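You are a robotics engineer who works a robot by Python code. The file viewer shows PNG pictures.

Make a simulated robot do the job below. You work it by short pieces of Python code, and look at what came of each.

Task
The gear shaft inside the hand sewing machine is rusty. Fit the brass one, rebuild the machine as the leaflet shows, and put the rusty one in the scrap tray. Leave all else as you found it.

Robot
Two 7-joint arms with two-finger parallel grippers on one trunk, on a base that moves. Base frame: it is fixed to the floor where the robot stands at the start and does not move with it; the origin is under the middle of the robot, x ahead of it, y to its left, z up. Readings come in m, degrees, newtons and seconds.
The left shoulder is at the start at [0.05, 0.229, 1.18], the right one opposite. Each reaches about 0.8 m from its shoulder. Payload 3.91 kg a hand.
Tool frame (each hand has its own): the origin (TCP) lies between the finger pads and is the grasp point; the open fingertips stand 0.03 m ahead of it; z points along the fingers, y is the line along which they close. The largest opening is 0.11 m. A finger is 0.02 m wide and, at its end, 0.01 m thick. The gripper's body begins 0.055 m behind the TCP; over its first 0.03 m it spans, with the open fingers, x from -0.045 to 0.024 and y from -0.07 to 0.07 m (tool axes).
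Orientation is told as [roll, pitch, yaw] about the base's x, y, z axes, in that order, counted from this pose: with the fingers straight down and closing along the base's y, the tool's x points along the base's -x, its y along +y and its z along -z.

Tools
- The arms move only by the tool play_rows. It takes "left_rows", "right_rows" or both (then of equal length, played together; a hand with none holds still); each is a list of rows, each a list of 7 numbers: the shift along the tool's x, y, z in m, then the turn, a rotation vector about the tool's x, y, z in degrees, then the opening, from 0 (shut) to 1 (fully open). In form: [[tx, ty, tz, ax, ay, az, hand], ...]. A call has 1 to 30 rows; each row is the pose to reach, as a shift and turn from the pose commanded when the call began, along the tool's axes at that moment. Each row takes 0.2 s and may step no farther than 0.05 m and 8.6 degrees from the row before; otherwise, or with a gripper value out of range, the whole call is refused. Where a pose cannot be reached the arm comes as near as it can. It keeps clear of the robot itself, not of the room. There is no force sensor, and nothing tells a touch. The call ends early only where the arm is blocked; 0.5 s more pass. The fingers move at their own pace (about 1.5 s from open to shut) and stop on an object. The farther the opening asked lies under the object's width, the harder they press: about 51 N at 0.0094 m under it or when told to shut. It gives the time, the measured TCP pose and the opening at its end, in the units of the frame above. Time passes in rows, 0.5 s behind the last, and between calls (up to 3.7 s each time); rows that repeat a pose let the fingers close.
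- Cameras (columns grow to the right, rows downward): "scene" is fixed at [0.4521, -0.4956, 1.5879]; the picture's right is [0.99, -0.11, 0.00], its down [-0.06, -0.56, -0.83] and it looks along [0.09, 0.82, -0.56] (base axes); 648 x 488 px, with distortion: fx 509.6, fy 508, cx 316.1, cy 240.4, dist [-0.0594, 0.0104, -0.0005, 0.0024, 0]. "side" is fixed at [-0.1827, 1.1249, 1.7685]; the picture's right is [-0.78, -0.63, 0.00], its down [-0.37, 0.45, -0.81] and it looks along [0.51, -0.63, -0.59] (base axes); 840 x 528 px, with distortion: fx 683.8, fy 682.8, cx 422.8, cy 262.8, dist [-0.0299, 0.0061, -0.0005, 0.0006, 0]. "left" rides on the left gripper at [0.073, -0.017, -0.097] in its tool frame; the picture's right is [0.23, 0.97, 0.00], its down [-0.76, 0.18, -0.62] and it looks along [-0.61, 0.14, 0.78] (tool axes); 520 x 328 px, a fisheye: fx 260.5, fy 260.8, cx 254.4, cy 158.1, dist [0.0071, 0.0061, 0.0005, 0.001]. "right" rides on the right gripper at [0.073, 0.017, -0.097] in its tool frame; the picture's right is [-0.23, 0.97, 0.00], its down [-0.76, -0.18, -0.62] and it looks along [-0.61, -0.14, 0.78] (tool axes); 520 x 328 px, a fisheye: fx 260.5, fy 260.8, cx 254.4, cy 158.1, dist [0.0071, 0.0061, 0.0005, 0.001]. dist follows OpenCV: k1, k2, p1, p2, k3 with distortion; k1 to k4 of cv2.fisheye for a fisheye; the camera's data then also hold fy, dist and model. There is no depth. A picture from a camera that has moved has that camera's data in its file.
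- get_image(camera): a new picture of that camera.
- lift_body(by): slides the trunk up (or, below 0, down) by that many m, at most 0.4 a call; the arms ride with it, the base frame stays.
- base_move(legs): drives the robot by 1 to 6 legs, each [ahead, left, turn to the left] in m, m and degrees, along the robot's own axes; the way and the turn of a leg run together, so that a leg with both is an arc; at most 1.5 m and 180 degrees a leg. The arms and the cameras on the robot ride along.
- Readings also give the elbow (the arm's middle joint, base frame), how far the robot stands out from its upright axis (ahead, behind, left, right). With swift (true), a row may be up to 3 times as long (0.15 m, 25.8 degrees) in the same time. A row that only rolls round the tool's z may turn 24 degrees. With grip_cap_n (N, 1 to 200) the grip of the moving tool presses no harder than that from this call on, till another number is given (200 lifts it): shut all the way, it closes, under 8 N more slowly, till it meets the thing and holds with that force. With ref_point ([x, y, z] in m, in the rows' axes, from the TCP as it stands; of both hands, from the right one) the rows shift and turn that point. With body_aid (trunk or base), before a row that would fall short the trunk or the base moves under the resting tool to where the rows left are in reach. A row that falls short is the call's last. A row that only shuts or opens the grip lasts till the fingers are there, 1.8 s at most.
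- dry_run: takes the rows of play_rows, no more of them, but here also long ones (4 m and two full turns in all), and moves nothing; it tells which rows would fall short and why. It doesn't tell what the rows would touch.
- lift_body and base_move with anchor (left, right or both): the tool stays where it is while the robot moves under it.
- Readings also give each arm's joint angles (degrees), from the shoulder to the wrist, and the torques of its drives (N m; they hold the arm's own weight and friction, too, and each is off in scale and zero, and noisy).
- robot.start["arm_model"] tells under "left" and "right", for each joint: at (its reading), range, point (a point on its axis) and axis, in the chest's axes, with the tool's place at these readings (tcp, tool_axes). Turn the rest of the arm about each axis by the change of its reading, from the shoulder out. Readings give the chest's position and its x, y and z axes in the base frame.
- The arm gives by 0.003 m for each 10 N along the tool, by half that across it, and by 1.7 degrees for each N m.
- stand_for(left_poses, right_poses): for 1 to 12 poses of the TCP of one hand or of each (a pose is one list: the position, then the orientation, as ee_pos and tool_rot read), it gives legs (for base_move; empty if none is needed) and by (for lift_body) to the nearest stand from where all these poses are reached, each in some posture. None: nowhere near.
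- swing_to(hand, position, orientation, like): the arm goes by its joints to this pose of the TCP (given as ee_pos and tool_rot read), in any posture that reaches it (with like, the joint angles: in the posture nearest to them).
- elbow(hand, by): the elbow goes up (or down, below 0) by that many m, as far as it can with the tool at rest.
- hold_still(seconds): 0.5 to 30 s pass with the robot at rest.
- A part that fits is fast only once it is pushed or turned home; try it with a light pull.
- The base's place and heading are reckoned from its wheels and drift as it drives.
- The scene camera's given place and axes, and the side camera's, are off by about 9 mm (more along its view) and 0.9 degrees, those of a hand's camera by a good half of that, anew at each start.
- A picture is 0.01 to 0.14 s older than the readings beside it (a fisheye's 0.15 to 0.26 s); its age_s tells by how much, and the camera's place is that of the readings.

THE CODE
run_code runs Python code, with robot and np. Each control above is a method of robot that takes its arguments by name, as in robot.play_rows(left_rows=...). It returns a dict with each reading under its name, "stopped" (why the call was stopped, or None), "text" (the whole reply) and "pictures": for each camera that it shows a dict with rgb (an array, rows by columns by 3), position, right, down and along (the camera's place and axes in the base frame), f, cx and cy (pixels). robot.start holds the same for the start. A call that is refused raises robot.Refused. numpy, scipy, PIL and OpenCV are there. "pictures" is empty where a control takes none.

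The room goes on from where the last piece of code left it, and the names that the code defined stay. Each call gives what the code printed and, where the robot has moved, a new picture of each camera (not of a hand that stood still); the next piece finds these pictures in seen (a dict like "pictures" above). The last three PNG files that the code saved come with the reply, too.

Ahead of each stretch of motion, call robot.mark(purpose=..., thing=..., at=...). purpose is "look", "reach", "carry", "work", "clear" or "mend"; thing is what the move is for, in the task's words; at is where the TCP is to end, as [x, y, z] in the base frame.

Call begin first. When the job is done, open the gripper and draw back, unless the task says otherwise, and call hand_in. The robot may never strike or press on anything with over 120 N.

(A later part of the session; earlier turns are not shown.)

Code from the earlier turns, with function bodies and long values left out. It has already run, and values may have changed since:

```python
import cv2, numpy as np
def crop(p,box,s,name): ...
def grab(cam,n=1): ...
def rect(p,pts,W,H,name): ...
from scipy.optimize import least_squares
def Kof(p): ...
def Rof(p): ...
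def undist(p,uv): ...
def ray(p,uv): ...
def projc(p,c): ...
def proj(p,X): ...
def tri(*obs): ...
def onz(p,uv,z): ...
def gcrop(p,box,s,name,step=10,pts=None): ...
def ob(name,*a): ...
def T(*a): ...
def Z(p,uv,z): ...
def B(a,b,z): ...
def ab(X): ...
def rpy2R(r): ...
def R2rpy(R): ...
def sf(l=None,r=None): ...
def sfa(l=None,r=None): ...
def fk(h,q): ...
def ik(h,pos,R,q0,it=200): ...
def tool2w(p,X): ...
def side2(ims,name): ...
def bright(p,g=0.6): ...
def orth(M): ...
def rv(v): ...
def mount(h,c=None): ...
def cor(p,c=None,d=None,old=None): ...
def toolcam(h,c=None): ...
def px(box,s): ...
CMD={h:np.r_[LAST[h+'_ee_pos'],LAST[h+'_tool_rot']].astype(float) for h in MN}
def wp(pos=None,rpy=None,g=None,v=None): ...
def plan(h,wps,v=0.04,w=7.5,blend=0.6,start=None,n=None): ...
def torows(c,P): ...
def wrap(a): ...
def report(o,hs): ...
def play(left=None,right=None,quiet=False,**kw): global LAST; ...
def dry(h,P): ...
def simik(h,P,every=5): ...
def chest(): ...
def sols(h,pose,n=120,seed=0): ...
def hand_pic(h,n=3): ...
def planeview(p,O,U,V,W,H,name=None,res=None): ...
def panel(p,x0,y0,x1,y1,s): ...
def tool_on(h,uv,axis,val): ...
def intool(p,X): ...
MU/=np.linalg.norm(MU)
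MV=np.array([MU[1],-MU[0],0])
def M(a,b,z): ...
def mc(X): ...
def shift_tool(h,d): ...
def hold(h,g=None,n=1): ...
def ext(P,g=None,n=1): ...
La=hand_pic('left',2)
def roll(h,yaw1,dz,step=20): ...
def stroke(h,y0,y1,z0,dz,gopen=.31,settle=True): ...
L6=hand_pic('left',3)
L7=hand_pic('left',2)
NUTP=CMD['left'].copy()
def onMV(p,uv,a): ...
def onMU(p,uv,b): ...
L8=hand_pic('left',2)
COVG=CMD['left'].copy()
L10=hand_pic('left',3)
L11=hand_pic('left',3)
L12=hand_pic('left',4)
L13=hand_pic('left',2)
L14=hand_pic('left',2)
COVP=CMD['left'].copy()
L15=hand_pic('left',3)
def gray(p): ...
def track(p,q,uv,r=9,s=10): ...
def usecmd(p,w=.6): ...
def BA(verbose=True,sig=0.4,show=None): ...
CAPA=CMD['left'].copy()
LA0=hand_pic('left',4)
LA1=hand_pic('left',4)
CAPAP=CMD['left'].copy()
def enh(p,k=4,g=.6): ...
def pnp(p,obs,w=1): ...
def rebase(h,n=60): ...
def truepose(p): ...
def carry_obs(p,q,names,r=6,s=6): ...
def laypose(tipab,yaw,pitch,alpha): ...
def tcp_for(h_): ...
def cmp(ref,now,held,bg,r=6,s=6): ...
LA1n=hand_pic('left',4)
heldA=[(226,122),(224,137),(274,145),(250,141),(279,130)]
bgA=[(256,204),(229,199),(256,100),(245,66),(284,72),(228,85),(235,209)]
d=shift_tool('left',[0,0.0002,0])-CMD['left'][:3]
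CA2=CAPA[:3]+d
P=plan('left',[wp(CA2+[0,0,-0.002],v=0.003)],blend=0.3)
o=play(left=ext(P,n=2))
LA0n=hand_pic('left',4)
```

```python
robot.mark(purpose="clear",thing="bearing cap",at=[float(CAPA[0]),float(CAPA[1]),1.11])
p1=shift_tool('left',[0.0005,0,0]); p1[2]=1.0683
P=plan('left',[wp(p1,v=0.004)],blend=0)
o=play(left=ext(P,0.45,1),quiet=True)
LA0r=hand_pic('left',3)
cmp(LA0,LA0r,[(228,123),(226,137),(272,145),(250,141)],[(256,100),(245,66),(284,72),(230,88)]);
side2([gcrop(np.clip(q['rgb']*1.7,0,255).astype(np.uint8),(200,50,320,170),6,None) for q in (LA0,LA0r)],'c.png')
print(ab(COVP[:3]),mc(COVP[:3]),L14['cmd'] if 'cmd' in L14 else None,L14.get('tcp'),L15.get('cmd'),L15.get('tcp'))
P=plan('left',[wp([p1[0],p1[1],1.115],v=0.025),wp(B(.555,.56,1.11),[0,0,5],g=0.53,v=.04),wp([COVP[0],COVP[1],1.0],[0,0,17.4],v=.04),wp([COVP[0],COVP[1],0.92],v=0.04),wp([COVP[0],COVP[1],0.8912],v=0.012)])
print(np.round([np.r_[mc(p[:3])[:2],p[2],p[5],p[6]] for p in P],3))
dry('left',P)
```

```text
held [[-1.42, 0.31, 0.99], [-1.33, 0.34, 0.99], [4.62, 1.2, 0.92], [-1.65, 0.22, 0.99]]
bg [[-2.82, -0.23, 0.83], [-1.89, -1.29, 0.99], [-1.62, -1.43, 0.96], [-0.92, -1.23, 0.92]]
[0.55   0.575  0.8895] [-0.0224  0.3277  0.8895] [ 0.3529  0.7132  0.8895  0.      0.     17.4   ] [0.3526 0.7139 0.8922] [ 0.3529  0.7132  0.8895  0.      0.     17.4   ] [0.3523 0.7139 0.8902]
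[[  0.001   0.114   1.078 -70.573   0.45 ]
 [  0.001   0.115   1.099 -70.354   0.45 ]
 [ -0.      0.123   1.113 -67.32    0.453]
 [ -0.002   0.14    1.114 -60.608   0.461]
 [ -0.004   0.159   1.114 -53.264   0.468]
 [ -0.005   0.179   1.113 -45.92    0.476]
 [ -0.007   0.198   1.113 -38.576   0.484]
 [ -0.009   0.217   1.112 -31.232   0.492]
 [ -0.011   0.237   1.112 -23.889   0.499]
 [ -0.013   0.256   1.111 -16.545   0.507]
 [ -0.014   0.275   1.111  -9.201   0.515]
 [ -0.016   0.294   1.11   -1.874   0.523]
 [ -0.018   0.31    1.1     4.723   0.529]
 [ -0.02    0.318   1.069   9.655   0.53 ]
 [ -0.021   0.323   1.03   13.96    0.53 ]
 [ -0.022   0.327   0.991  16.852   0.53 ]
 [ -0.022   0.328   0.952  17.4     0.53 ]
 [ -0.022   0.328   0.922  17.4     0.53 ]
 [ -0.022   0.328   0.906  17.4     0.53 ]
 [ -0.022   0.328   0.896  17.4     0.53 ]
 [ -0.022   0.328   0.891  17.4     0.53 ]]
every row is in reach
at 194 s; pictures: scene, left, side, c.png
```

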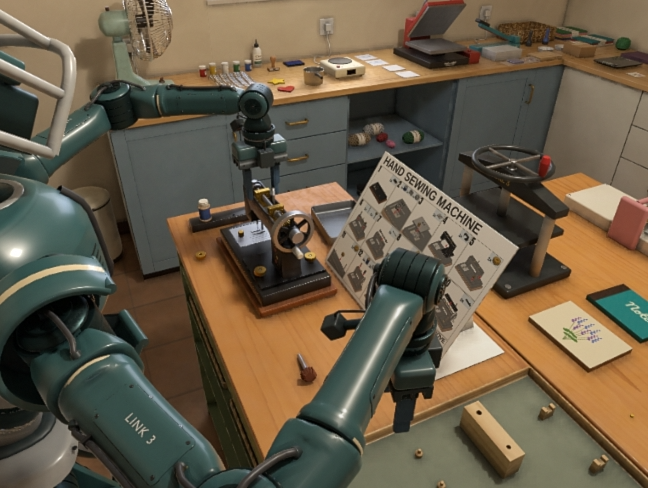

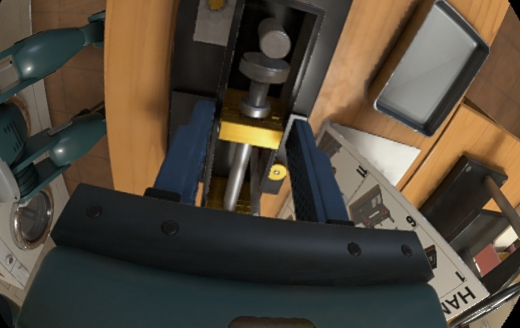

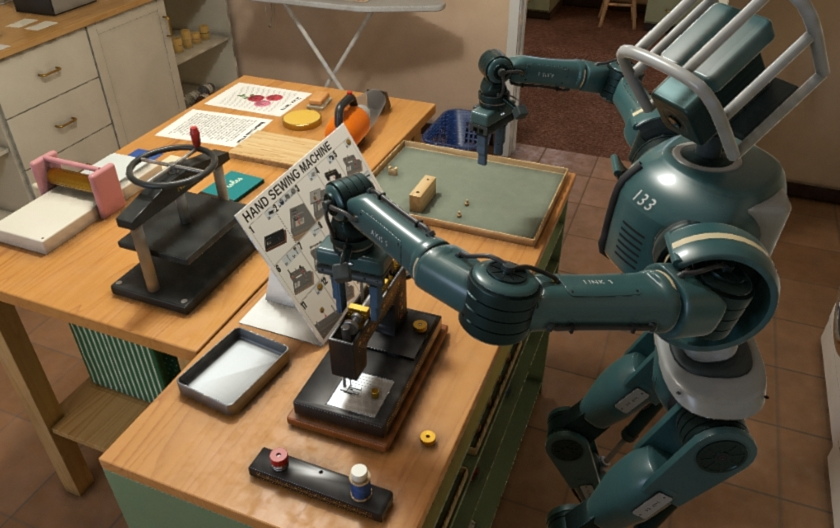

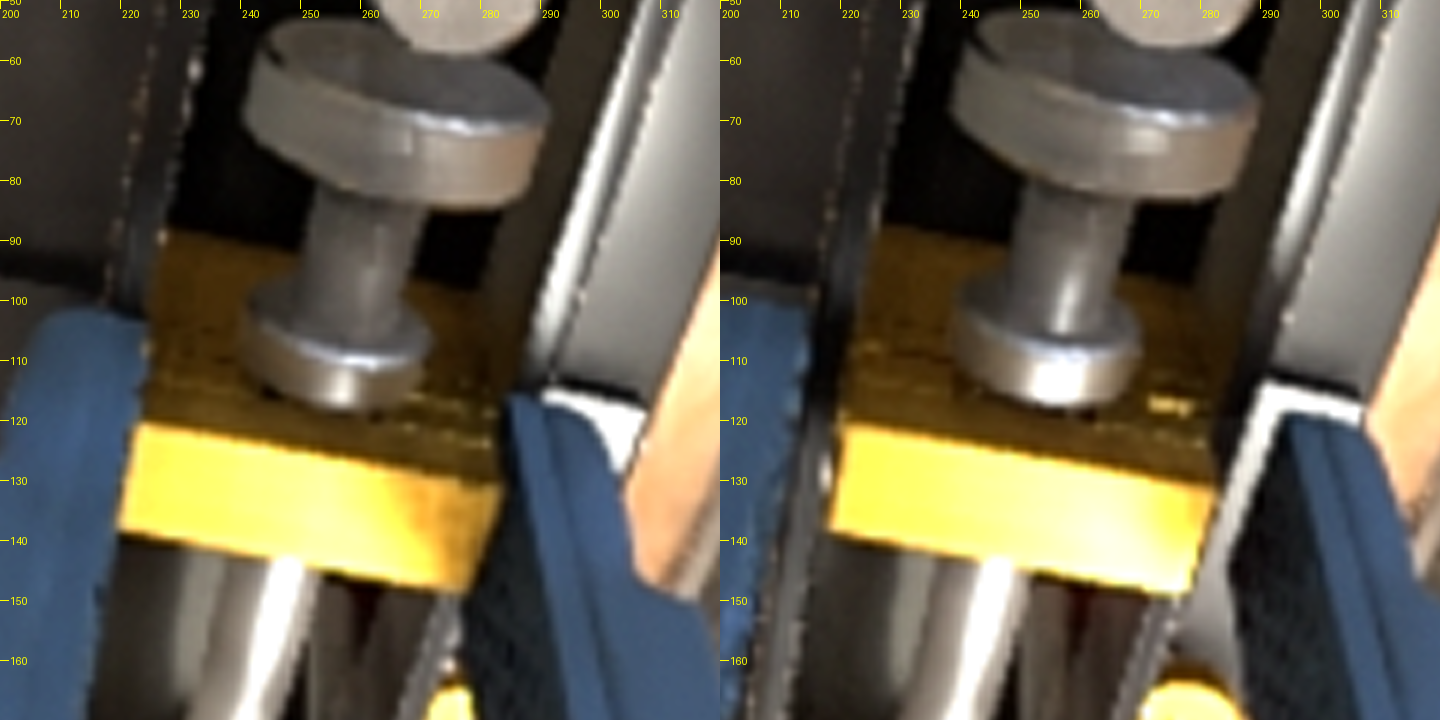

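```python
robot.mark(purpose="reach",thing="cover",at=[float(COVP[0]),float(COVP[1]),0.8912])
o=play(left=ext(P,n=3))
L15n=hand_pic('left',4)
print(L15['tcp'],L15n['tcp'])
side2([gcrop(np.clip(q['rgb']*1.5,0,255).astype(np.uint8),(150,0,370,230),3.2,None) for q in (L15,L15n)],'c.png')
```

```text
left t 199.1 cmd [ 0.3529  0.7132  0.8912  0.      0.     17.4   ] err mm [0.9 0.7 0.9] deg [ 0.03 -0.1  -0.2 ] w 0.0579 
   q [87.4, 41.5, -107.7, 57.6, 99.1, -72.5, 0.8] tq [12.78, -0.05, 4.4, -0.65, 0.02, -0.05, -0.08] chest z 1.1851
[0.3523 0.7139 0.8902] [0.3538 0.7139 0.8921]
at 199 s; pictures: scene, left, side, c.png
```

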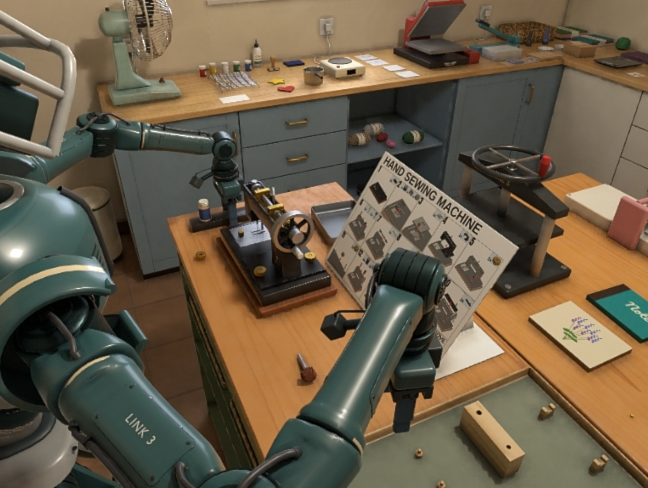

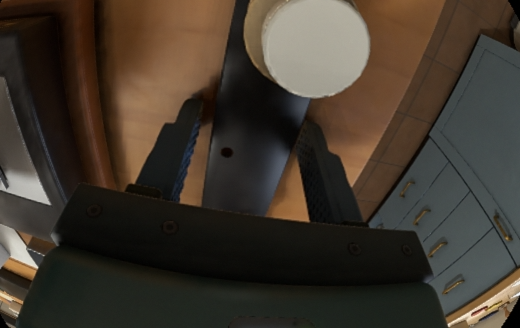

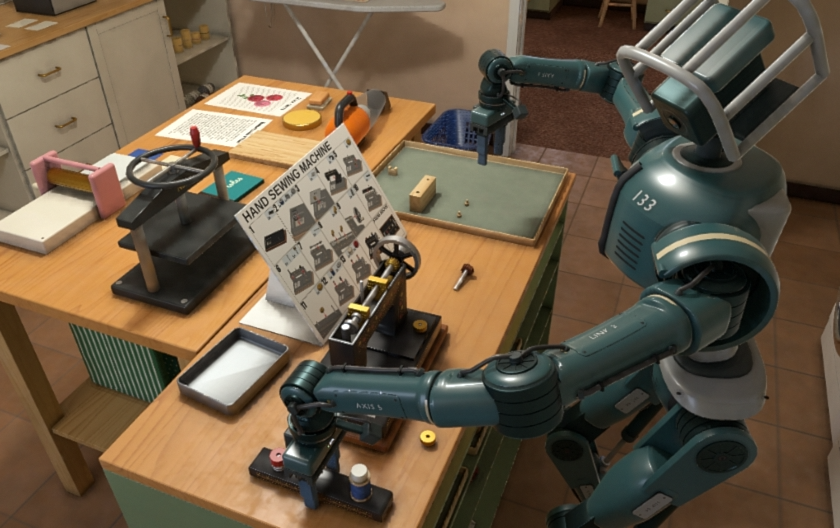

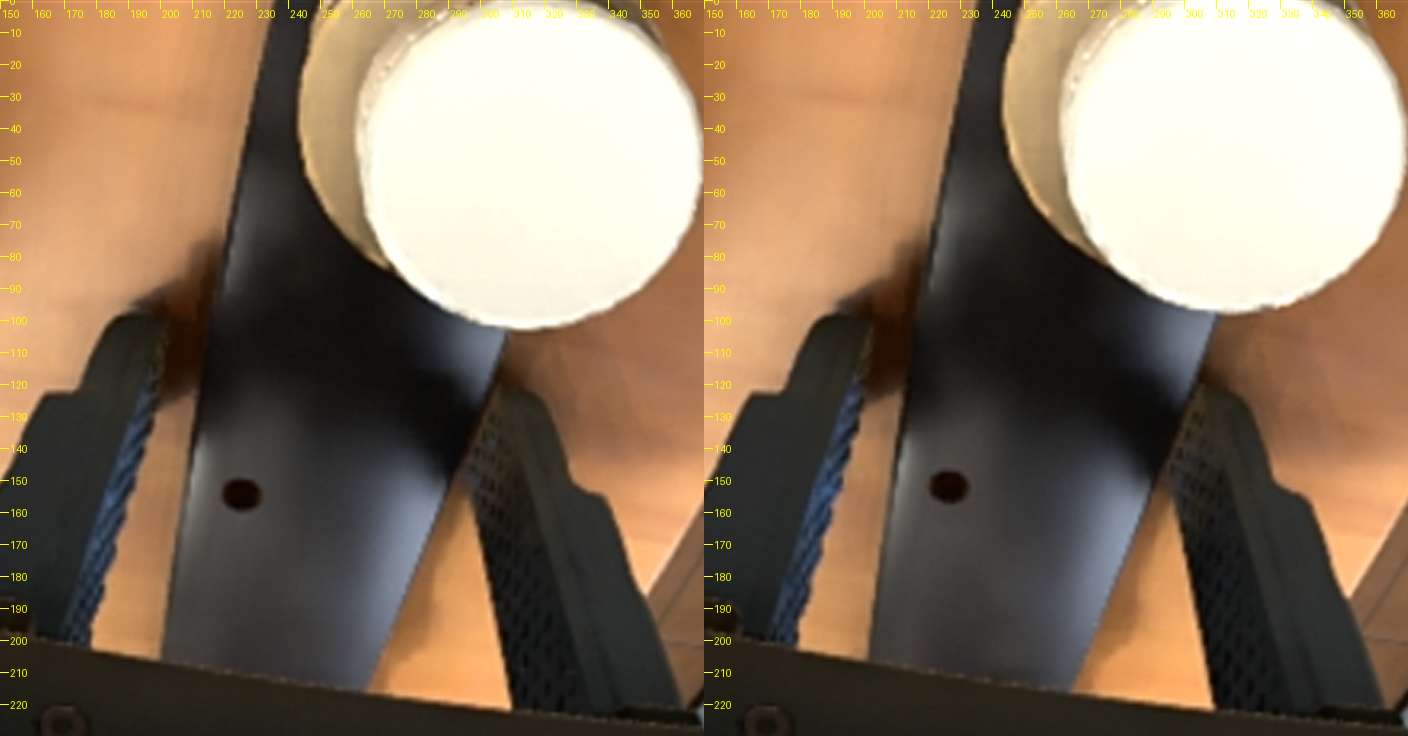

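```python
o=play(left=hold('left',0,1),grip_cap_n=45)
assert abs(o['left_gripper_width']-0.0437)<0.002
robot.mark(purpose="carry",thing="cover",at=[float(x) for x in COVG[:3]])
print(ab(COVG[:3]),mc(COVG[:3]))
P=plan('left',[wp([COVP[0],COVP[1],0.905],v=0.01),wp([COVP[0],COVP[1],1.06],v=.035),wp(B(.55,.565,1.135),[0,0,25],v=.035),wp(np.r_[COVG[:2],1.135],COVG[3:],v=.03),wp(np.r_[COVG[:2],1.111],v=0.012)],w=6.5)
print(np.round([np.r_[mc(p[:3])[:2],p[2],p[5],p[6]] for p in P],3))
dry('left',P)
for n in ['L10','L11','L12','L13']:
    q=globals()[n]; print(n,q.get('cmd'),q.get('tcp'))
side2([gcrop(np.clip(q['rgb']*1.3,0,255).astype(np.uint8),(100,0,420,240),2,None,step=20) for q in (L10,L11,L12)],'c.png')
```

```text
left t 200.1 cmd [ 0.3529  0.7132  0.8912  0.      0.     17.4   ] err mm [0.8 0.7 1. ] deg [ 0.03 -0.1  -0.2 ] w 0.0438 
   q [87.4, 41.5, -107.7, 57.6, 99.1, -72.5, 0.8] tq [12.45, 0.04, 4.52, -0.86, 0.03, -0.03, -0.11] chest z 1.1851
[0.5816 0.3143 1.069 ] [-0.     0.066  1.069]
[[ -0.022   0.328   0.895  17.4     0.   ]
 [ -0.022   0.328   0.907  17.4     0.   ]
 [ -0.022   0.328   0.934  17.4     0.   ]
 [ -0.022   0.328   0.968  17.4     0.   ]
 [ -0.022   0.328   1.002  17.4     0.   ]
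 [ -0.022   0.328   1.036  17.484   0.   ]
 [ -0.022   0.326   1.07   18.808   0.   ]
 [ -0.023   0.322   1.104  21.918   0.   ]
 [ -0.022   0.313   1.129  26.126   0.   ]
 [ -0.021   0.297   1.135  31.954   0.   ]
 [ -0.019   0.278   1.135  38.294   0.   ]
 [ -0.017   0.259   1.135  44.638   0.   ]
 [ -0.016   0.24    1.135  50.982   0.   ]
 [ -0.014   0.221   1.135  57.326   0.   ]
 [ -0.012   0.202   1.135  63.669   0.   ]
 [ -0.011   0.183   1.135  70.013   0.   ]
 [ -0.009   0.165   1.135  76.357   0.   ]
 [ -0.007   0.146   1.135  82.701   0.   ]
 [ -0.005   0.127   1.135  89.044   0.   ]
 [ -0.004   0.108   1.135  95.388   0.   ]
 [ -0.002   0.089   1.135 101.732   0.   ]
 [ -0.001   0.073   1.133 107.241   0.   ]
 [ -0.      0.066   1.126 109.332   0.   ]
 [  0.      0.066   1.115 109.427   0.   ]
 [ -0.      0.066   1.111 109.427   0.   ]]
every row is in reach
L10 [  0.461    0.4738   1.069    0.       0.     109.4272] [0.4603 0.4743 1.0693]
L11 [  0.461    0.4738   1.075    0.       0.     109.4272] [0.4619 0.4746 1.0743]
L12 [  0.461    0.4738   1.092    0.       0.     109.4272] [0.4612 0.4756 1.0923]
L13 [ 0.3529  0.7132  0.8975  0.      0.     17.4   ] [0.3532 0.7134 0.8995]
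at 200 s; pictures: scene, left, side, c.png
```

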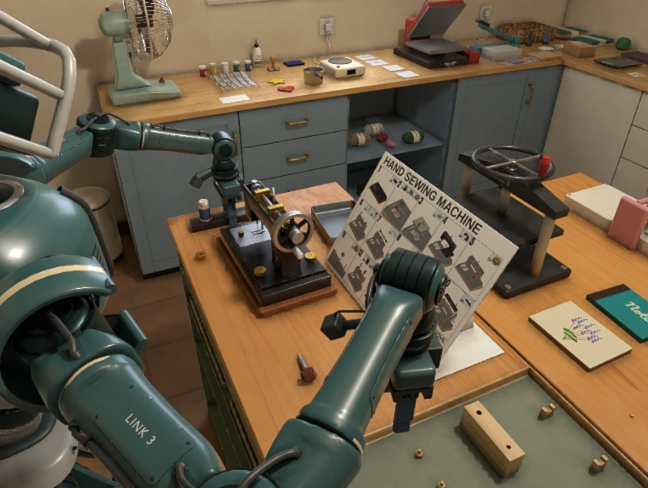

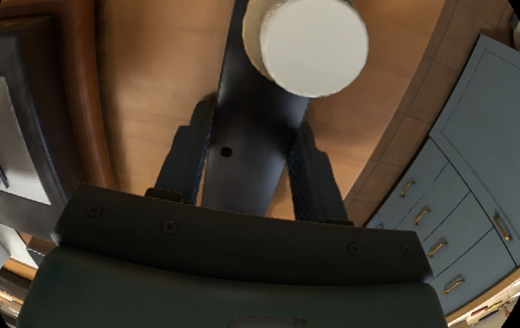

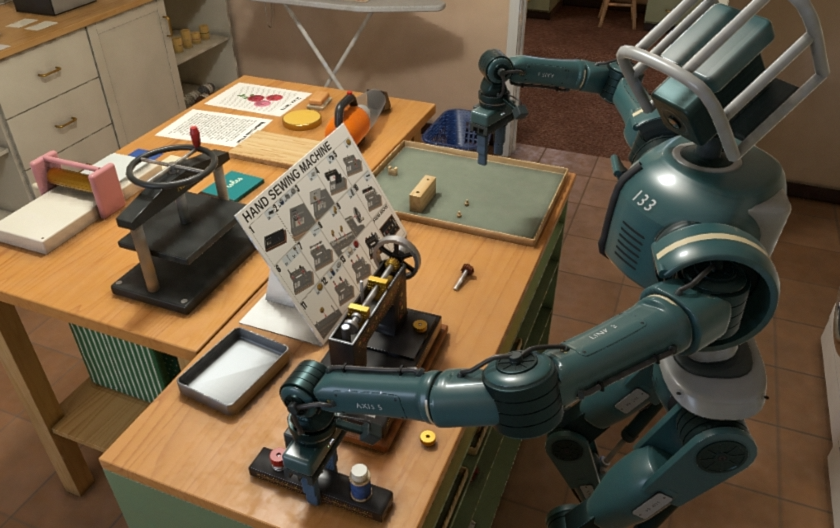

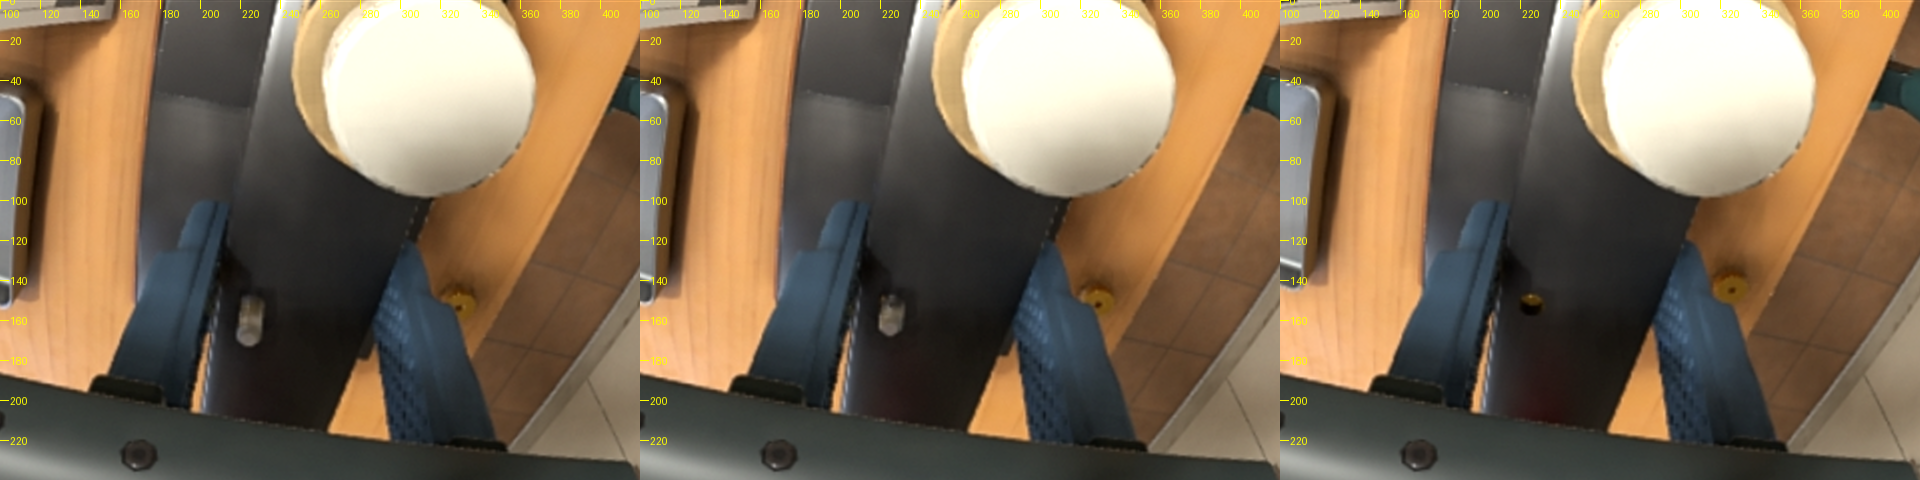

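```python
P=plan('left',[wp([COVP[0],COVP[1],0.905],v=0.01),wp([COVP[0],COVP[1],1.06],v=.035),wp(B(.55,.565,1.135),[0,0,25],v=.035),wp(np.r_[COVG[:2],1.135],COVG[3:],v=.03),wp(np.r_[COVG[:2],1.112],v=0.012),wp(np.r_[COVG[:2],1.092],v=0.008)],w=6.5)
print(len(P))
o=play(left=ext(P,n=3))
L12n=hand_pic('left',4); S12n=grab('scene',3); D12n=grab('side',3)
print(L12['tcp'],L12n['tcp'])
side2([gcrop(np.clip(q['rgb']*1.3,0,255).astype(np.uint8),(60,0,420,240),2.5,None,step=20) for q in (L12,L12n)],'c.png')
```

```text
27
left t 206.2 cmd [  0.461    0.4738   1.092    0.       0.     109.4272] err mm [ 1.  -0.8  0.5] deg [-0.13  0.06  0.17] w 0.0438 
   q [111.7, 19.5, -108.1, 71.7, 112.8, -87.0, 126.4] tq [14.13, 0.26, 5.69, -2.1, 0.01, -0.07, -0.12] chest z 1.1871
[0.4612 0.4756 1.0923] [0.462  0.473  1.0925]
at 206 s; pictures: scene, left, side, c.png
```

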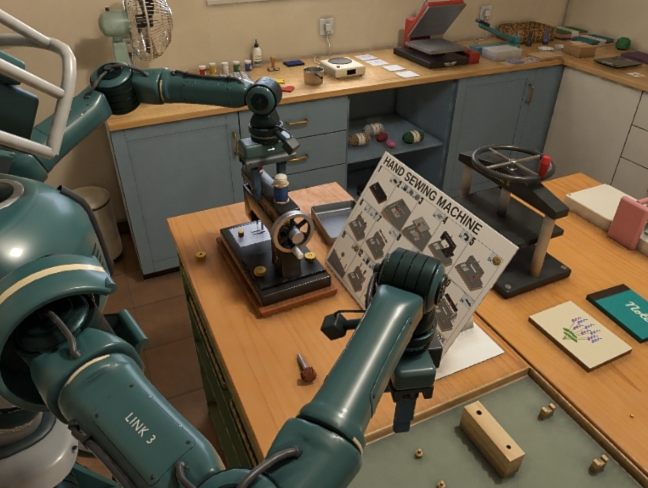

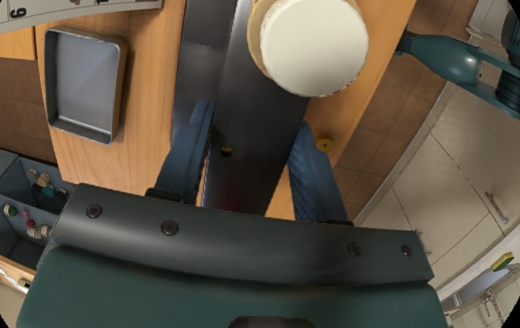

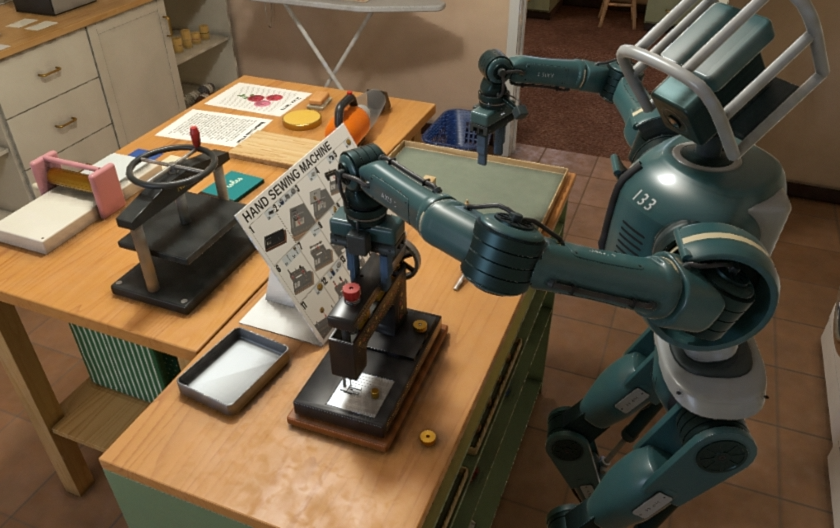

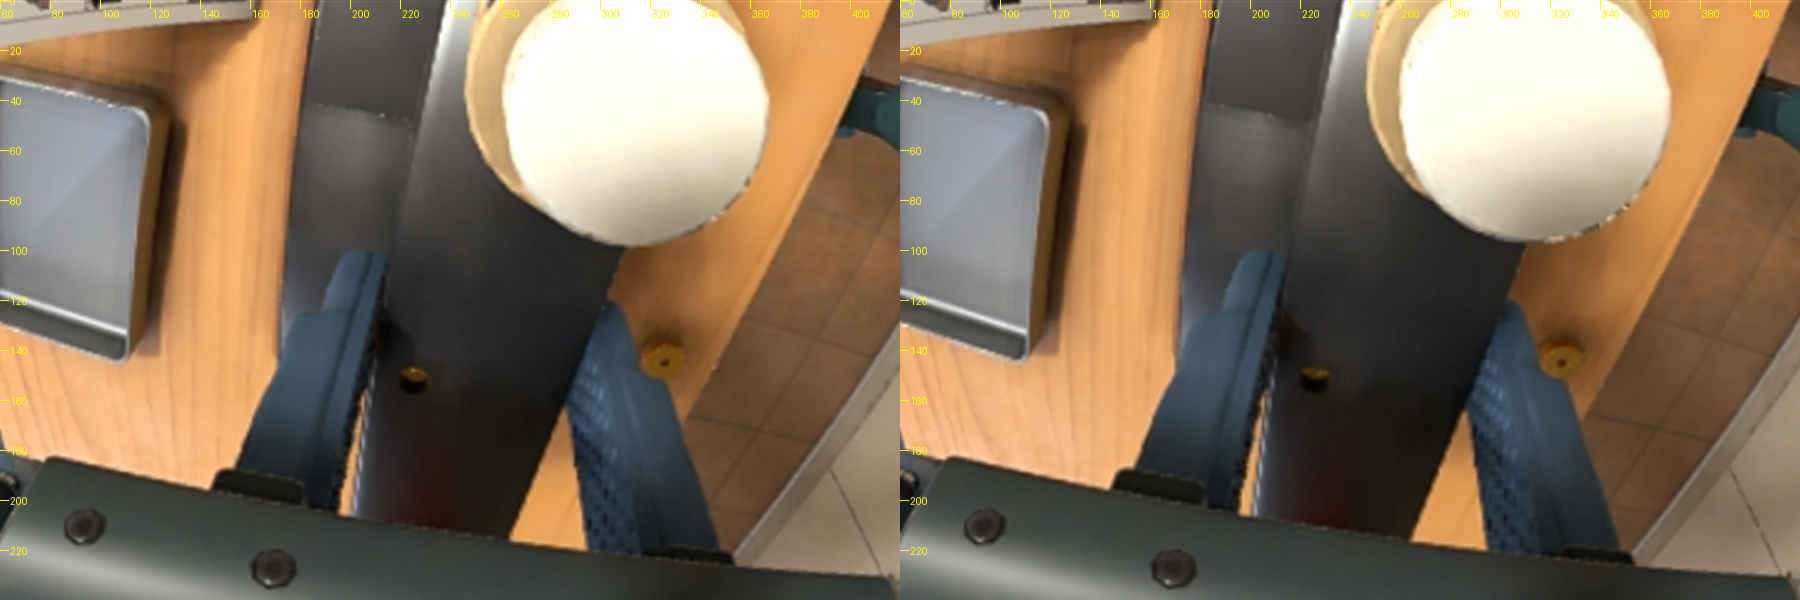

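```python
gcrop(np.clip(L11['rgb']*1.3,0,255).astype(np.uint8),(0,0,520,328),3,'c.png',step=20)
```

```text
at 206 s; pictures: c.png
```

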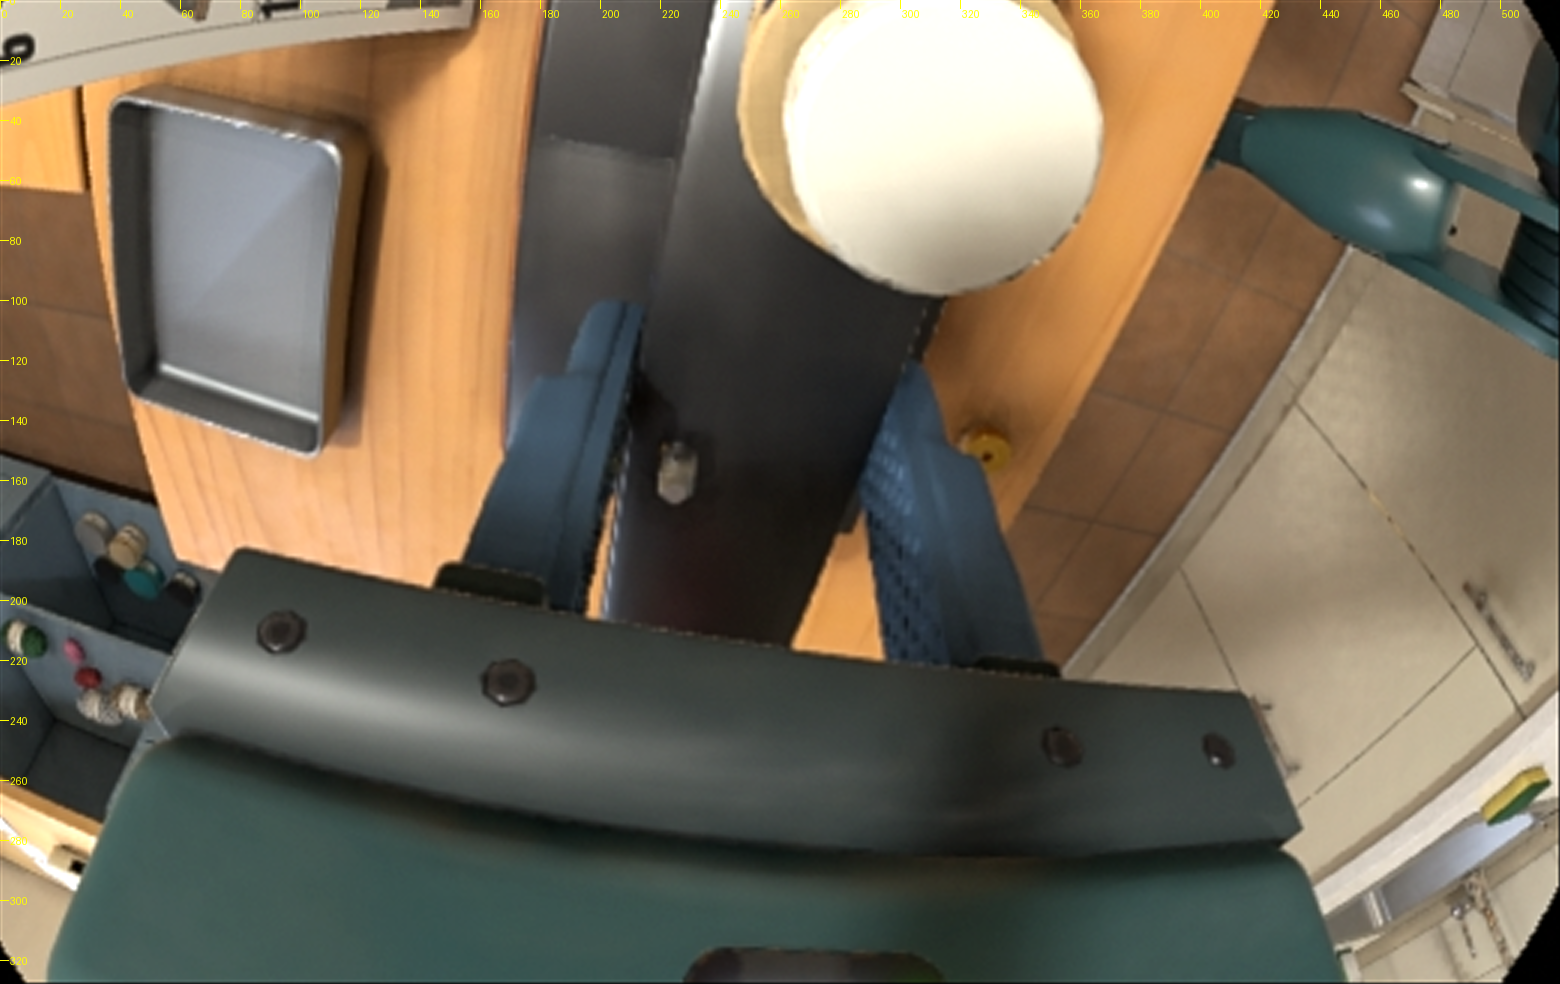

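```python
def relpose(ref,now,feats,r=7,s=4,verbose=True):
    # feats: list of (u,v,z or ('d',dist))
    cr=cor(ref); X=[];UV=[];W=[]
    for u,v,z in feats:
        d=(Rof(cr)@undist(cr,np.array([[u,v]],float)).T).T[0]; d/=np.linalg.norm(d)
        X.append(cr['position']+d*(z[1] if isinstance(z,tuple) else (z-cr['position'][2])/d[2]))
    X=np.array(X); now=dict(now); now['d']=np.zeros(6)
    for it in range(2):
        UV=[];ok=[]
        cq=cor(now)
        for (u,v,z),x in zip(feats,X):
            b=proj(cq,x)[0]; R_=r+s
            gx,gy=np.meshgrid(np.arange(-R_,R_+1),np.arange(-R_,R_+1)); g=np.c_[gx.ravel(),gy.ravel()]+b
            d=(Rof(cq)@undist(cq,g).T).T; d/=np.linalg.norm(d,axis=1)[:,None]
            Xp=cq['position']+d*(np.linalg.norm(x-cq['position']) if isinstance(z,tuple) else ((x[2]-cq['position'][2])/d[:,2])[:,None])
            m=proj(cr,Xp).reshape(2*R_+1,2*R_+1,2).astype(np.float32)
            t=cv2.remap(gray(ref),m[...,0],m[...,1],cv2.INTER_CUBIC)[s:-s,s:-s]
            w=cv2.getRectSubPix(gray(now),(2*R_+1,2*R_+1),tuple(map(float,b)))
            mm=cv2.matchTemplate(w,np.ascontiguousarray(t),cv2.TM_CCOEFF_NORMED); j,i=np.unravel_index(mm.argmax(),mm.shape)
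            sub=lambda l,c,rr: 0.5*(l-rr)/(l-2*c+rr) if (l-2*c+rr)<0 else 0
            dx=sub(*mm[j,i-1:i+2]) if 0<i<2*s else 0; dy=sub(*mm[j-1:j+2,i]) if 0<j<2*s else 0
            UV.append(b+[i-s+dx,j-s+dy]); ok.append(mm.max()>.8)
        UV=np.array(UV); ok=np.array(ok)
        f=lambda d: np.r_[((proj(cor(now,None,d),X[ok])-UV[ok])/.15).ravel(),d[:3]/.004,d[3:]/np.radians(.5)]
        sol=least_squares(f,np.zeros(6),x_scale=.001,loss='soft_l1'); now['d']=sol.x
    if verbose: print('n',ok.sum(),'rms',np.round(np.sqrt(np.mean((sol.fun[:-6]*.15)**2)),2))
    return now
FE=[(40,37,.885),(110,48,.885),(104,149,.885),(45,131,.885),(53,124,.861),(28,63,.84),(329,151,.868),(157,8,.87),(388,137,0),(362,173,0),(411,94,0),
    (40,182,('d',1.7)),(28,224,('d',1.7)),(10,212,('d',1.7)),(40,234,('d',1.7)),(60,196,('d',1.7)),(490,197,('d',1.2)),(508,222,('d',1.2)),(432,134,('d',1.3)),(505,265,('d',1.4)),(490,302,('d',1.7)),(471,31,('d',1.3))]
for n in ['L10','L11','L12']:
    q=globals()[n]; print(n,'d' in q,q['tcp'],R2rpy(q['Rt']))
ref=dict(L11); ref['d']=np.zeros(6); ref['tcp']=L11['cmd'][:3].copy(); ref['Rt']=rpy2R(L11['cmd'][3:])
RP={}
for n in ['L10','L12','L12n']:
    q=dict(globals()[n]); RP[n]=relpose(ref,q,FE); tp=truepose(RP[n]); print(n,np.round(np.r_[(mc(tp[:3])[:2]-mc(COVG[:3])[:2])*1000,(tp[2]-COVG[2])*1000,tp[3:]-COVG[3:]],2))
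print(track(L13,L12n,[(225.5,152.4)],r=8,s=3),track(L13,L12,[(225.5,152.4)],r=8,s=3))
side2([gcrop(np.clip(q['rgb']*2.5,0,255).astype(np.uint8),(205,135,245,175),10,None,step=5) for q in (L11,L12,L13,L12n)],'c.png')
```

```text
L10 False [0.4603 0.4743 1.0693] [  0.1   0.2 109.5]
L11 False [0.4619 0.4746 1.0743] [  0.1   0.3 109.5]
L12 False [0.4612 0.4756 1.0923] [  0.1   0.3 109.5]
n 22 rms 0.11
L10 [-0.32 -0.19  2.16 -0.01 -0.06 -0.  ]
n 21 rms 0.24
L12 [-0.6   0.45 24.37 -0.01  0.12  0.05]
n 21 rms 0.3
L12n [-0.8  -1.39 24.65  0.01 -0.12  0.16]
[[-0.9376  3.      0.6378]] [[-1.5461  3.      0.5665]]
at 206 s; pictures: c.png
```

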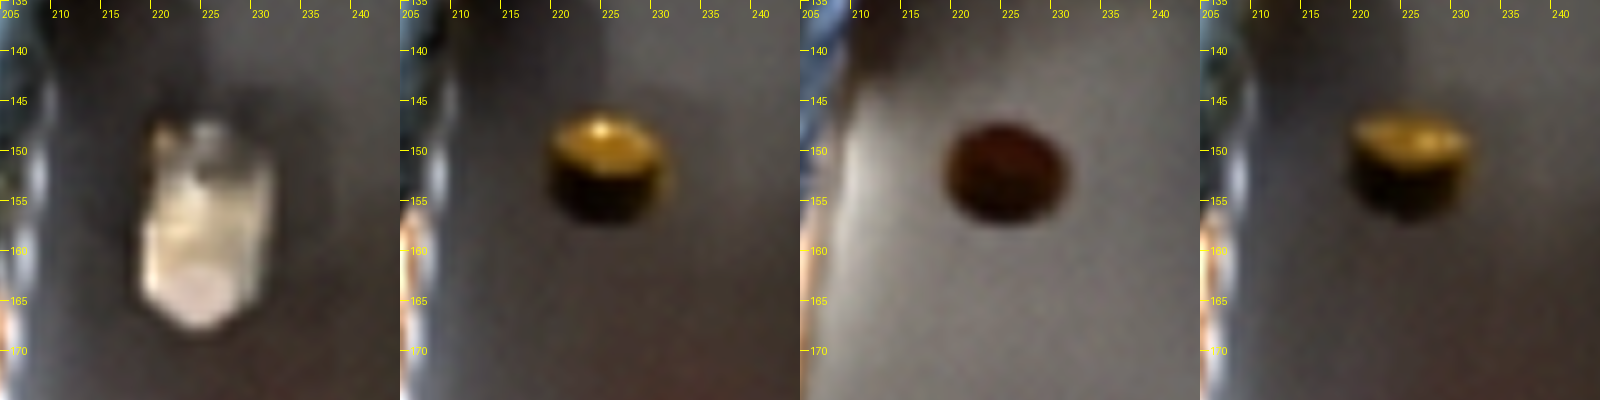

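```python
CG2=COVG[:3]+0.0006*np.r_[MV[:2],0]+0.0016*np.r_[MU[:2],0]
P=plan('left',[wp(CG2+[0,0,0.0215],[0,0,COVG[5]-0.1],v=0.0015),wp(CG2+[0,0,0.012],v=0.003)],blend=0.3)
print(np.round((P[:,:3]-COVG[:3])*1000,1))
o=play(left=ext(P,n=2))
L16=hand_pic('left',4)
q=relpose(ref,dict(L16),FE); tp=truepose(q); print(np.round(np.r_[(mc(tp[:3])[:2]-mc(COVG[:3])[:2])*1000,(tp[2]-COVG[2])*1000,tp[3:]-COVG[3:]],2))
side2([gcrop(np.clip(q['rgb']*2.5,0,255).astype(np.uint8),(205,135,245,175),10,None,step=5) for q in (L11,L16)],'c.png')
```

```text
[[ 0.   0.6 22.5]
 [ 0.   1.5 21.4]
 [ 0.   1.7 19. ]
 [ 0.   1.7 16.3]
 [ 0.   1.7 13.6]
 [ 0.   1.7 12. ]]
left t 207.9 cmd [  0.4611   0.4755   1.081    0.       0.     109.3272] err mm [ 0.3 -0.5  1.1] deg [-0.22  0.03  0.27] w 0.0438 
   q [110.7, 19.7, -108.3, 71.7, 112.1, -86.1, 126.2] tq [12.89, 0.07, 5.29, -1.94, -0.05, 0.01, -0.1] chest z 1.1872
n 21 rms 0.27
[ 0.5   0.81 14.96  0.   -0.16  0.11]
at 208 s; pictures: scene, left, side, c.png
```

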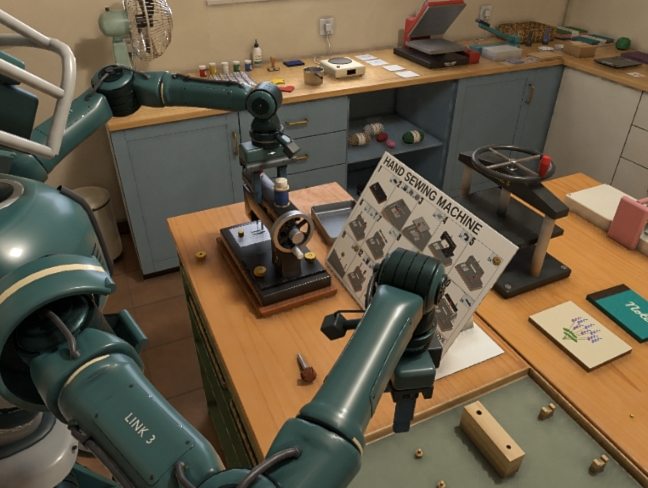

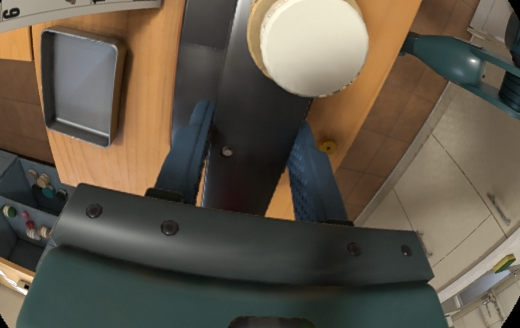

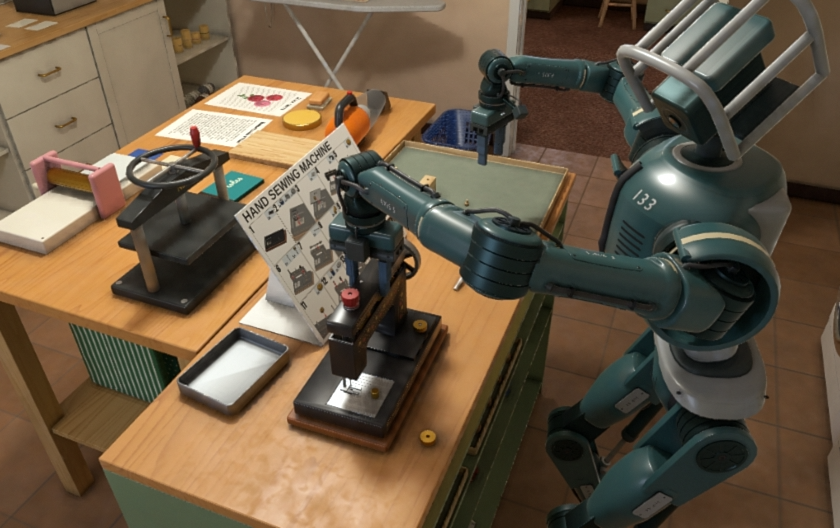

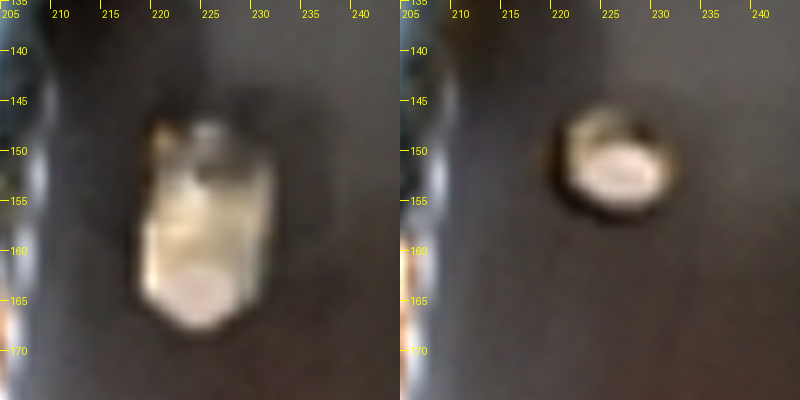

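```python
CG3=COVG[:3]+0.0003*np.r_[MV[:2],0]+0.0012*np.r_[MU[:2],0]
P=plan('left',[wp(CG3+[0,0,-0.0028],v=0.003)],blend=0.3)
o=play(left=ext(P,n=2))
L17=hand_pic('left',4)
q=relpose(ref,dict(L17),FE); tp=truepose(q); print(np.round(np.r_[(mc(tp[:3])[:2]-mc(COVG[:3])[:2])*1000,(tp[2]-COVG[2])*1000,tp[3:]-COVG[3:]],2))
side2([gcrop(np.clip(q['rgb']*2,0,255).astype(np.uint8),(185,60,335,220),5,None,step=10) for q in (L10,L17)],'c.png')
```

```text
left t 209.6 cmd [  0.4609   0.4751   1.0662   0.       0.     109.3272] err mm [ 1.  -0.4  4.1] deg [0.09 0.03 0.37] w 0.0438 
   q [109.5, 19.9, -108.7, 72.8, 110.9, -84.6, 127.0] tq [12.14, -0.88, 4.65, -1.78, 0.24, -0.11, -0.1] chest z 1.1872
n 22 rms 0.14
[-0.18  0.15  1.46 -0.17 -0.38  0.08]
at 210 s; pictures: scene, left, side, c.png
```

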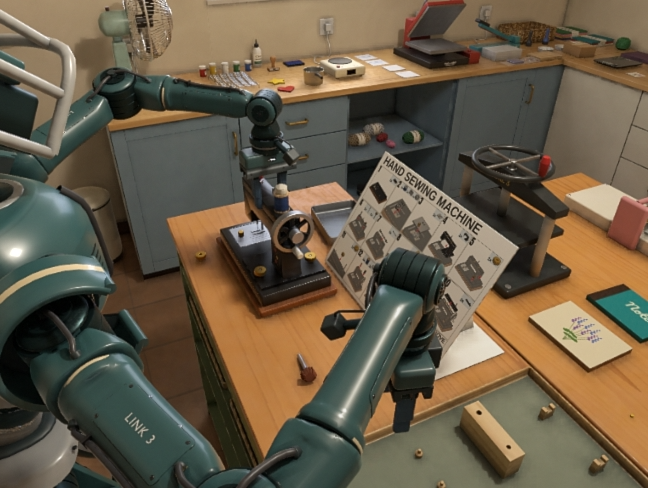

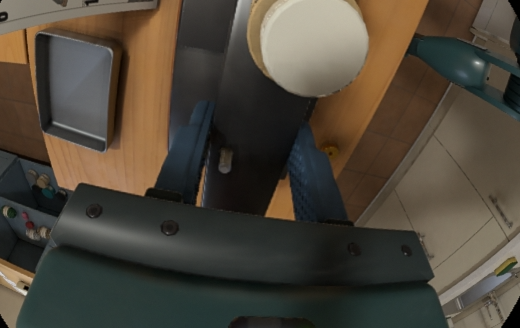

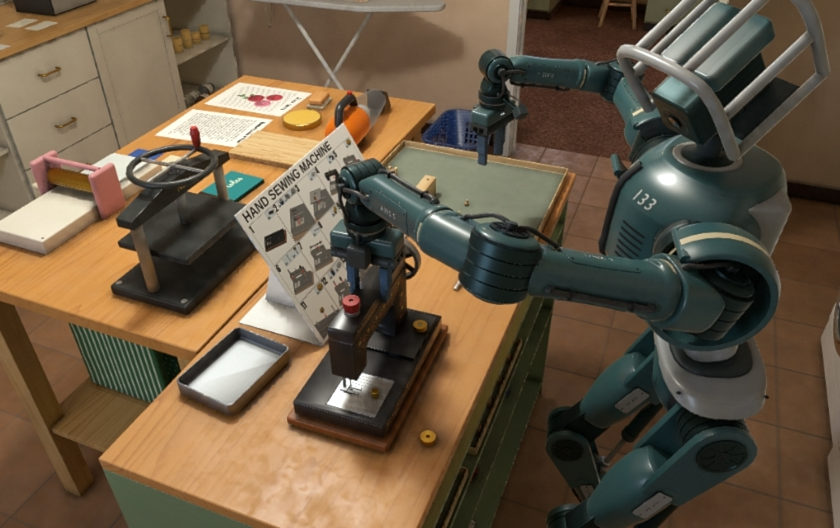

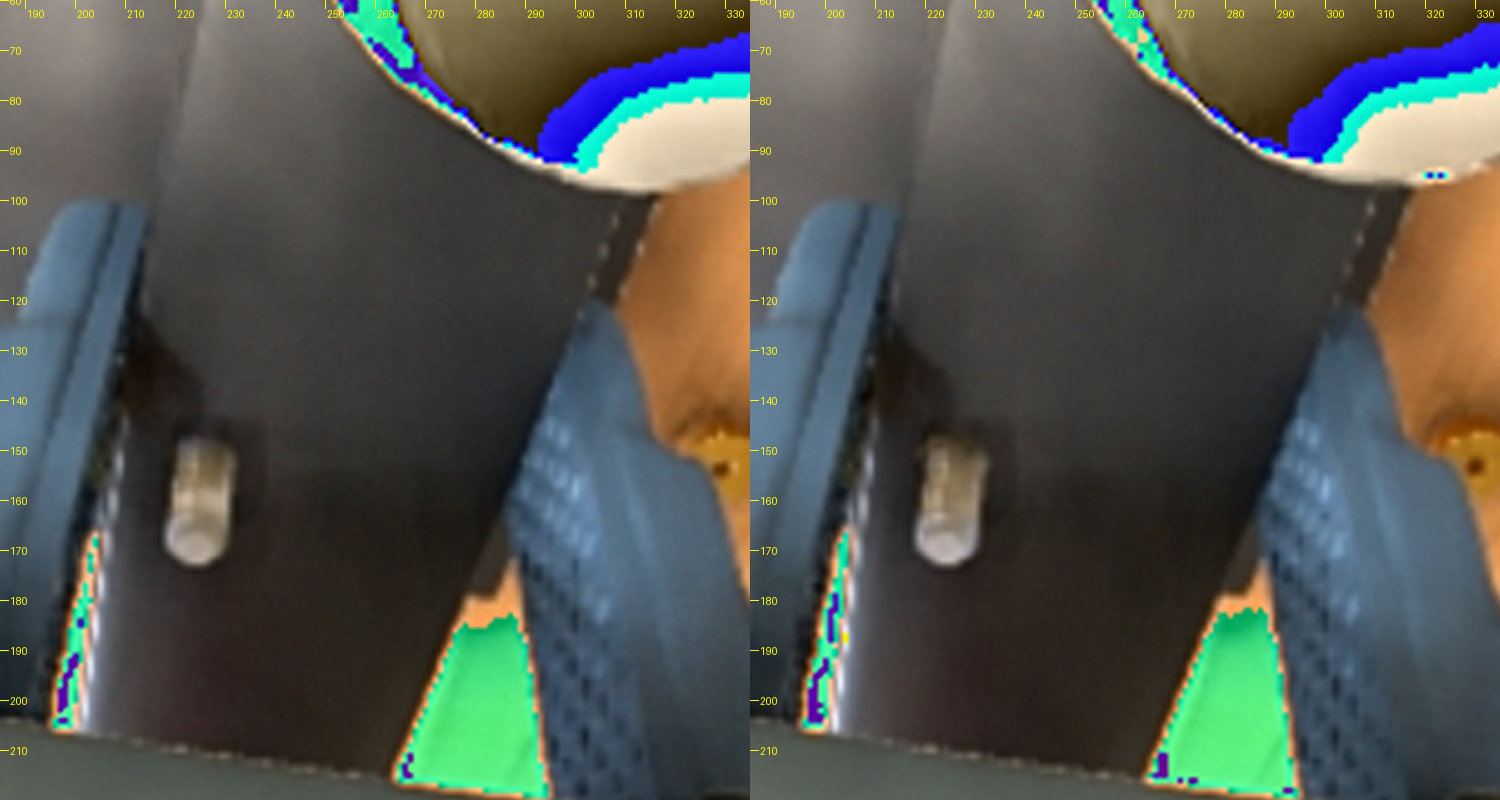

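```python
robot.mark(purpose="clear",thing="cover",at=[float(CG3[0]),float(CG3[1]),1.12])
P=plan('left',[wp(CG3+[0,0,0.0003],v=0.004)],blend=0)
o=play(left=ext(P,0.55,1),quiet=True)
L18=hand_pic('left',2)
print(NUTP,mc(NUTP[:3]),L8.get('cmd'),L8.get('tcp'),L7.get('cmd'),L7.get('tcp'),L6.get('cmd'),L6.get('tcp'),La.get('cmd'),La.get('tcp'))
robot.mark(purpose="reach",thing="thumb nut",at=[float(NUTP[0]),float(NUTP[1]),0.891])
P=plan('left',[wp([CG3[0],CG3[1],1.125],v=0.025),wp(B(.46,.40,1.12),[0,0,120],g=0.36,v=.04),wp([NUTP[0],NUTP[1],1.03],[0,0,125],g=.33,v=.04),wp([NUTP[0],NUTP[1],0.915],v=0.04),wp([NUTP[0],NUTP[1],0.8915],v=0.012)])
print(np.round([np.r_[mc(p[:3])[:2],p[2],p[5],p[6]] for p in P],3))
dry('left',P)
side2([gcrop(np.clip(q['rgb']*1.3,0,255).astype(np.uint8),(180,70,330,200),3.2,None,step=10) for q in (La,L6,L7,L8)],'c.png')
```

```text
[  0.2865   0.5404   0.8937   0.       0.     125.    ] [-0.1425  0.1868  0.8937] [  0.2865   0.5404   0.8937   0.       0.     125.    ] [0.284  0.5389 0.8947] [  0.2865   0.5404   0.8937   0.       0.     125.    ] [0.2839 0.5388 0.8948] [  0.4703   0.486    1.122    0.       0.     152.    ] [0.4717 0.4858 1.1226] [   0.4703    0.486     1.091     0.        0.     -172.    ] [0.4707 0.487  1.091 ]
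[[  0.      0.067   1.079 109.327   0.55 ]
 [  0.      0.067   1.1   109.335   0.55 ]
 [ -0.006   0.072   1.119 109.932   0.539]
 [ -0.031   0.09    1.124 112.106   0.501]
 [ -0.062   0.114   1.122 114.908   0.451]
 [ -0.093   0.137   1.121 117.709   0.401]
 [ -0.117   0.157   1.108 120.263   0.363]
 [ -0.13    0.171   1.077 122.37    0.346]
 [ -0.138   0.182   1.041 124.17    0.335]
 [ -0.142   0.187   1.003 124.949   0.33 ]
 [ -0.142   0.187   0.964 125.      0.33 ]
 [ -0.142   0.187   0.928 125.      0.33 ]
 [ -0.142   0.187   0.907 125.      0.33 ]
 [ -0.142   0.187   0.896 125.      0.33 ]
 [ -0.142   0.187   0.892 125.      0.33 ]]
every row is in reach
at 210 s; pictures: scene, left, side, c.png
```

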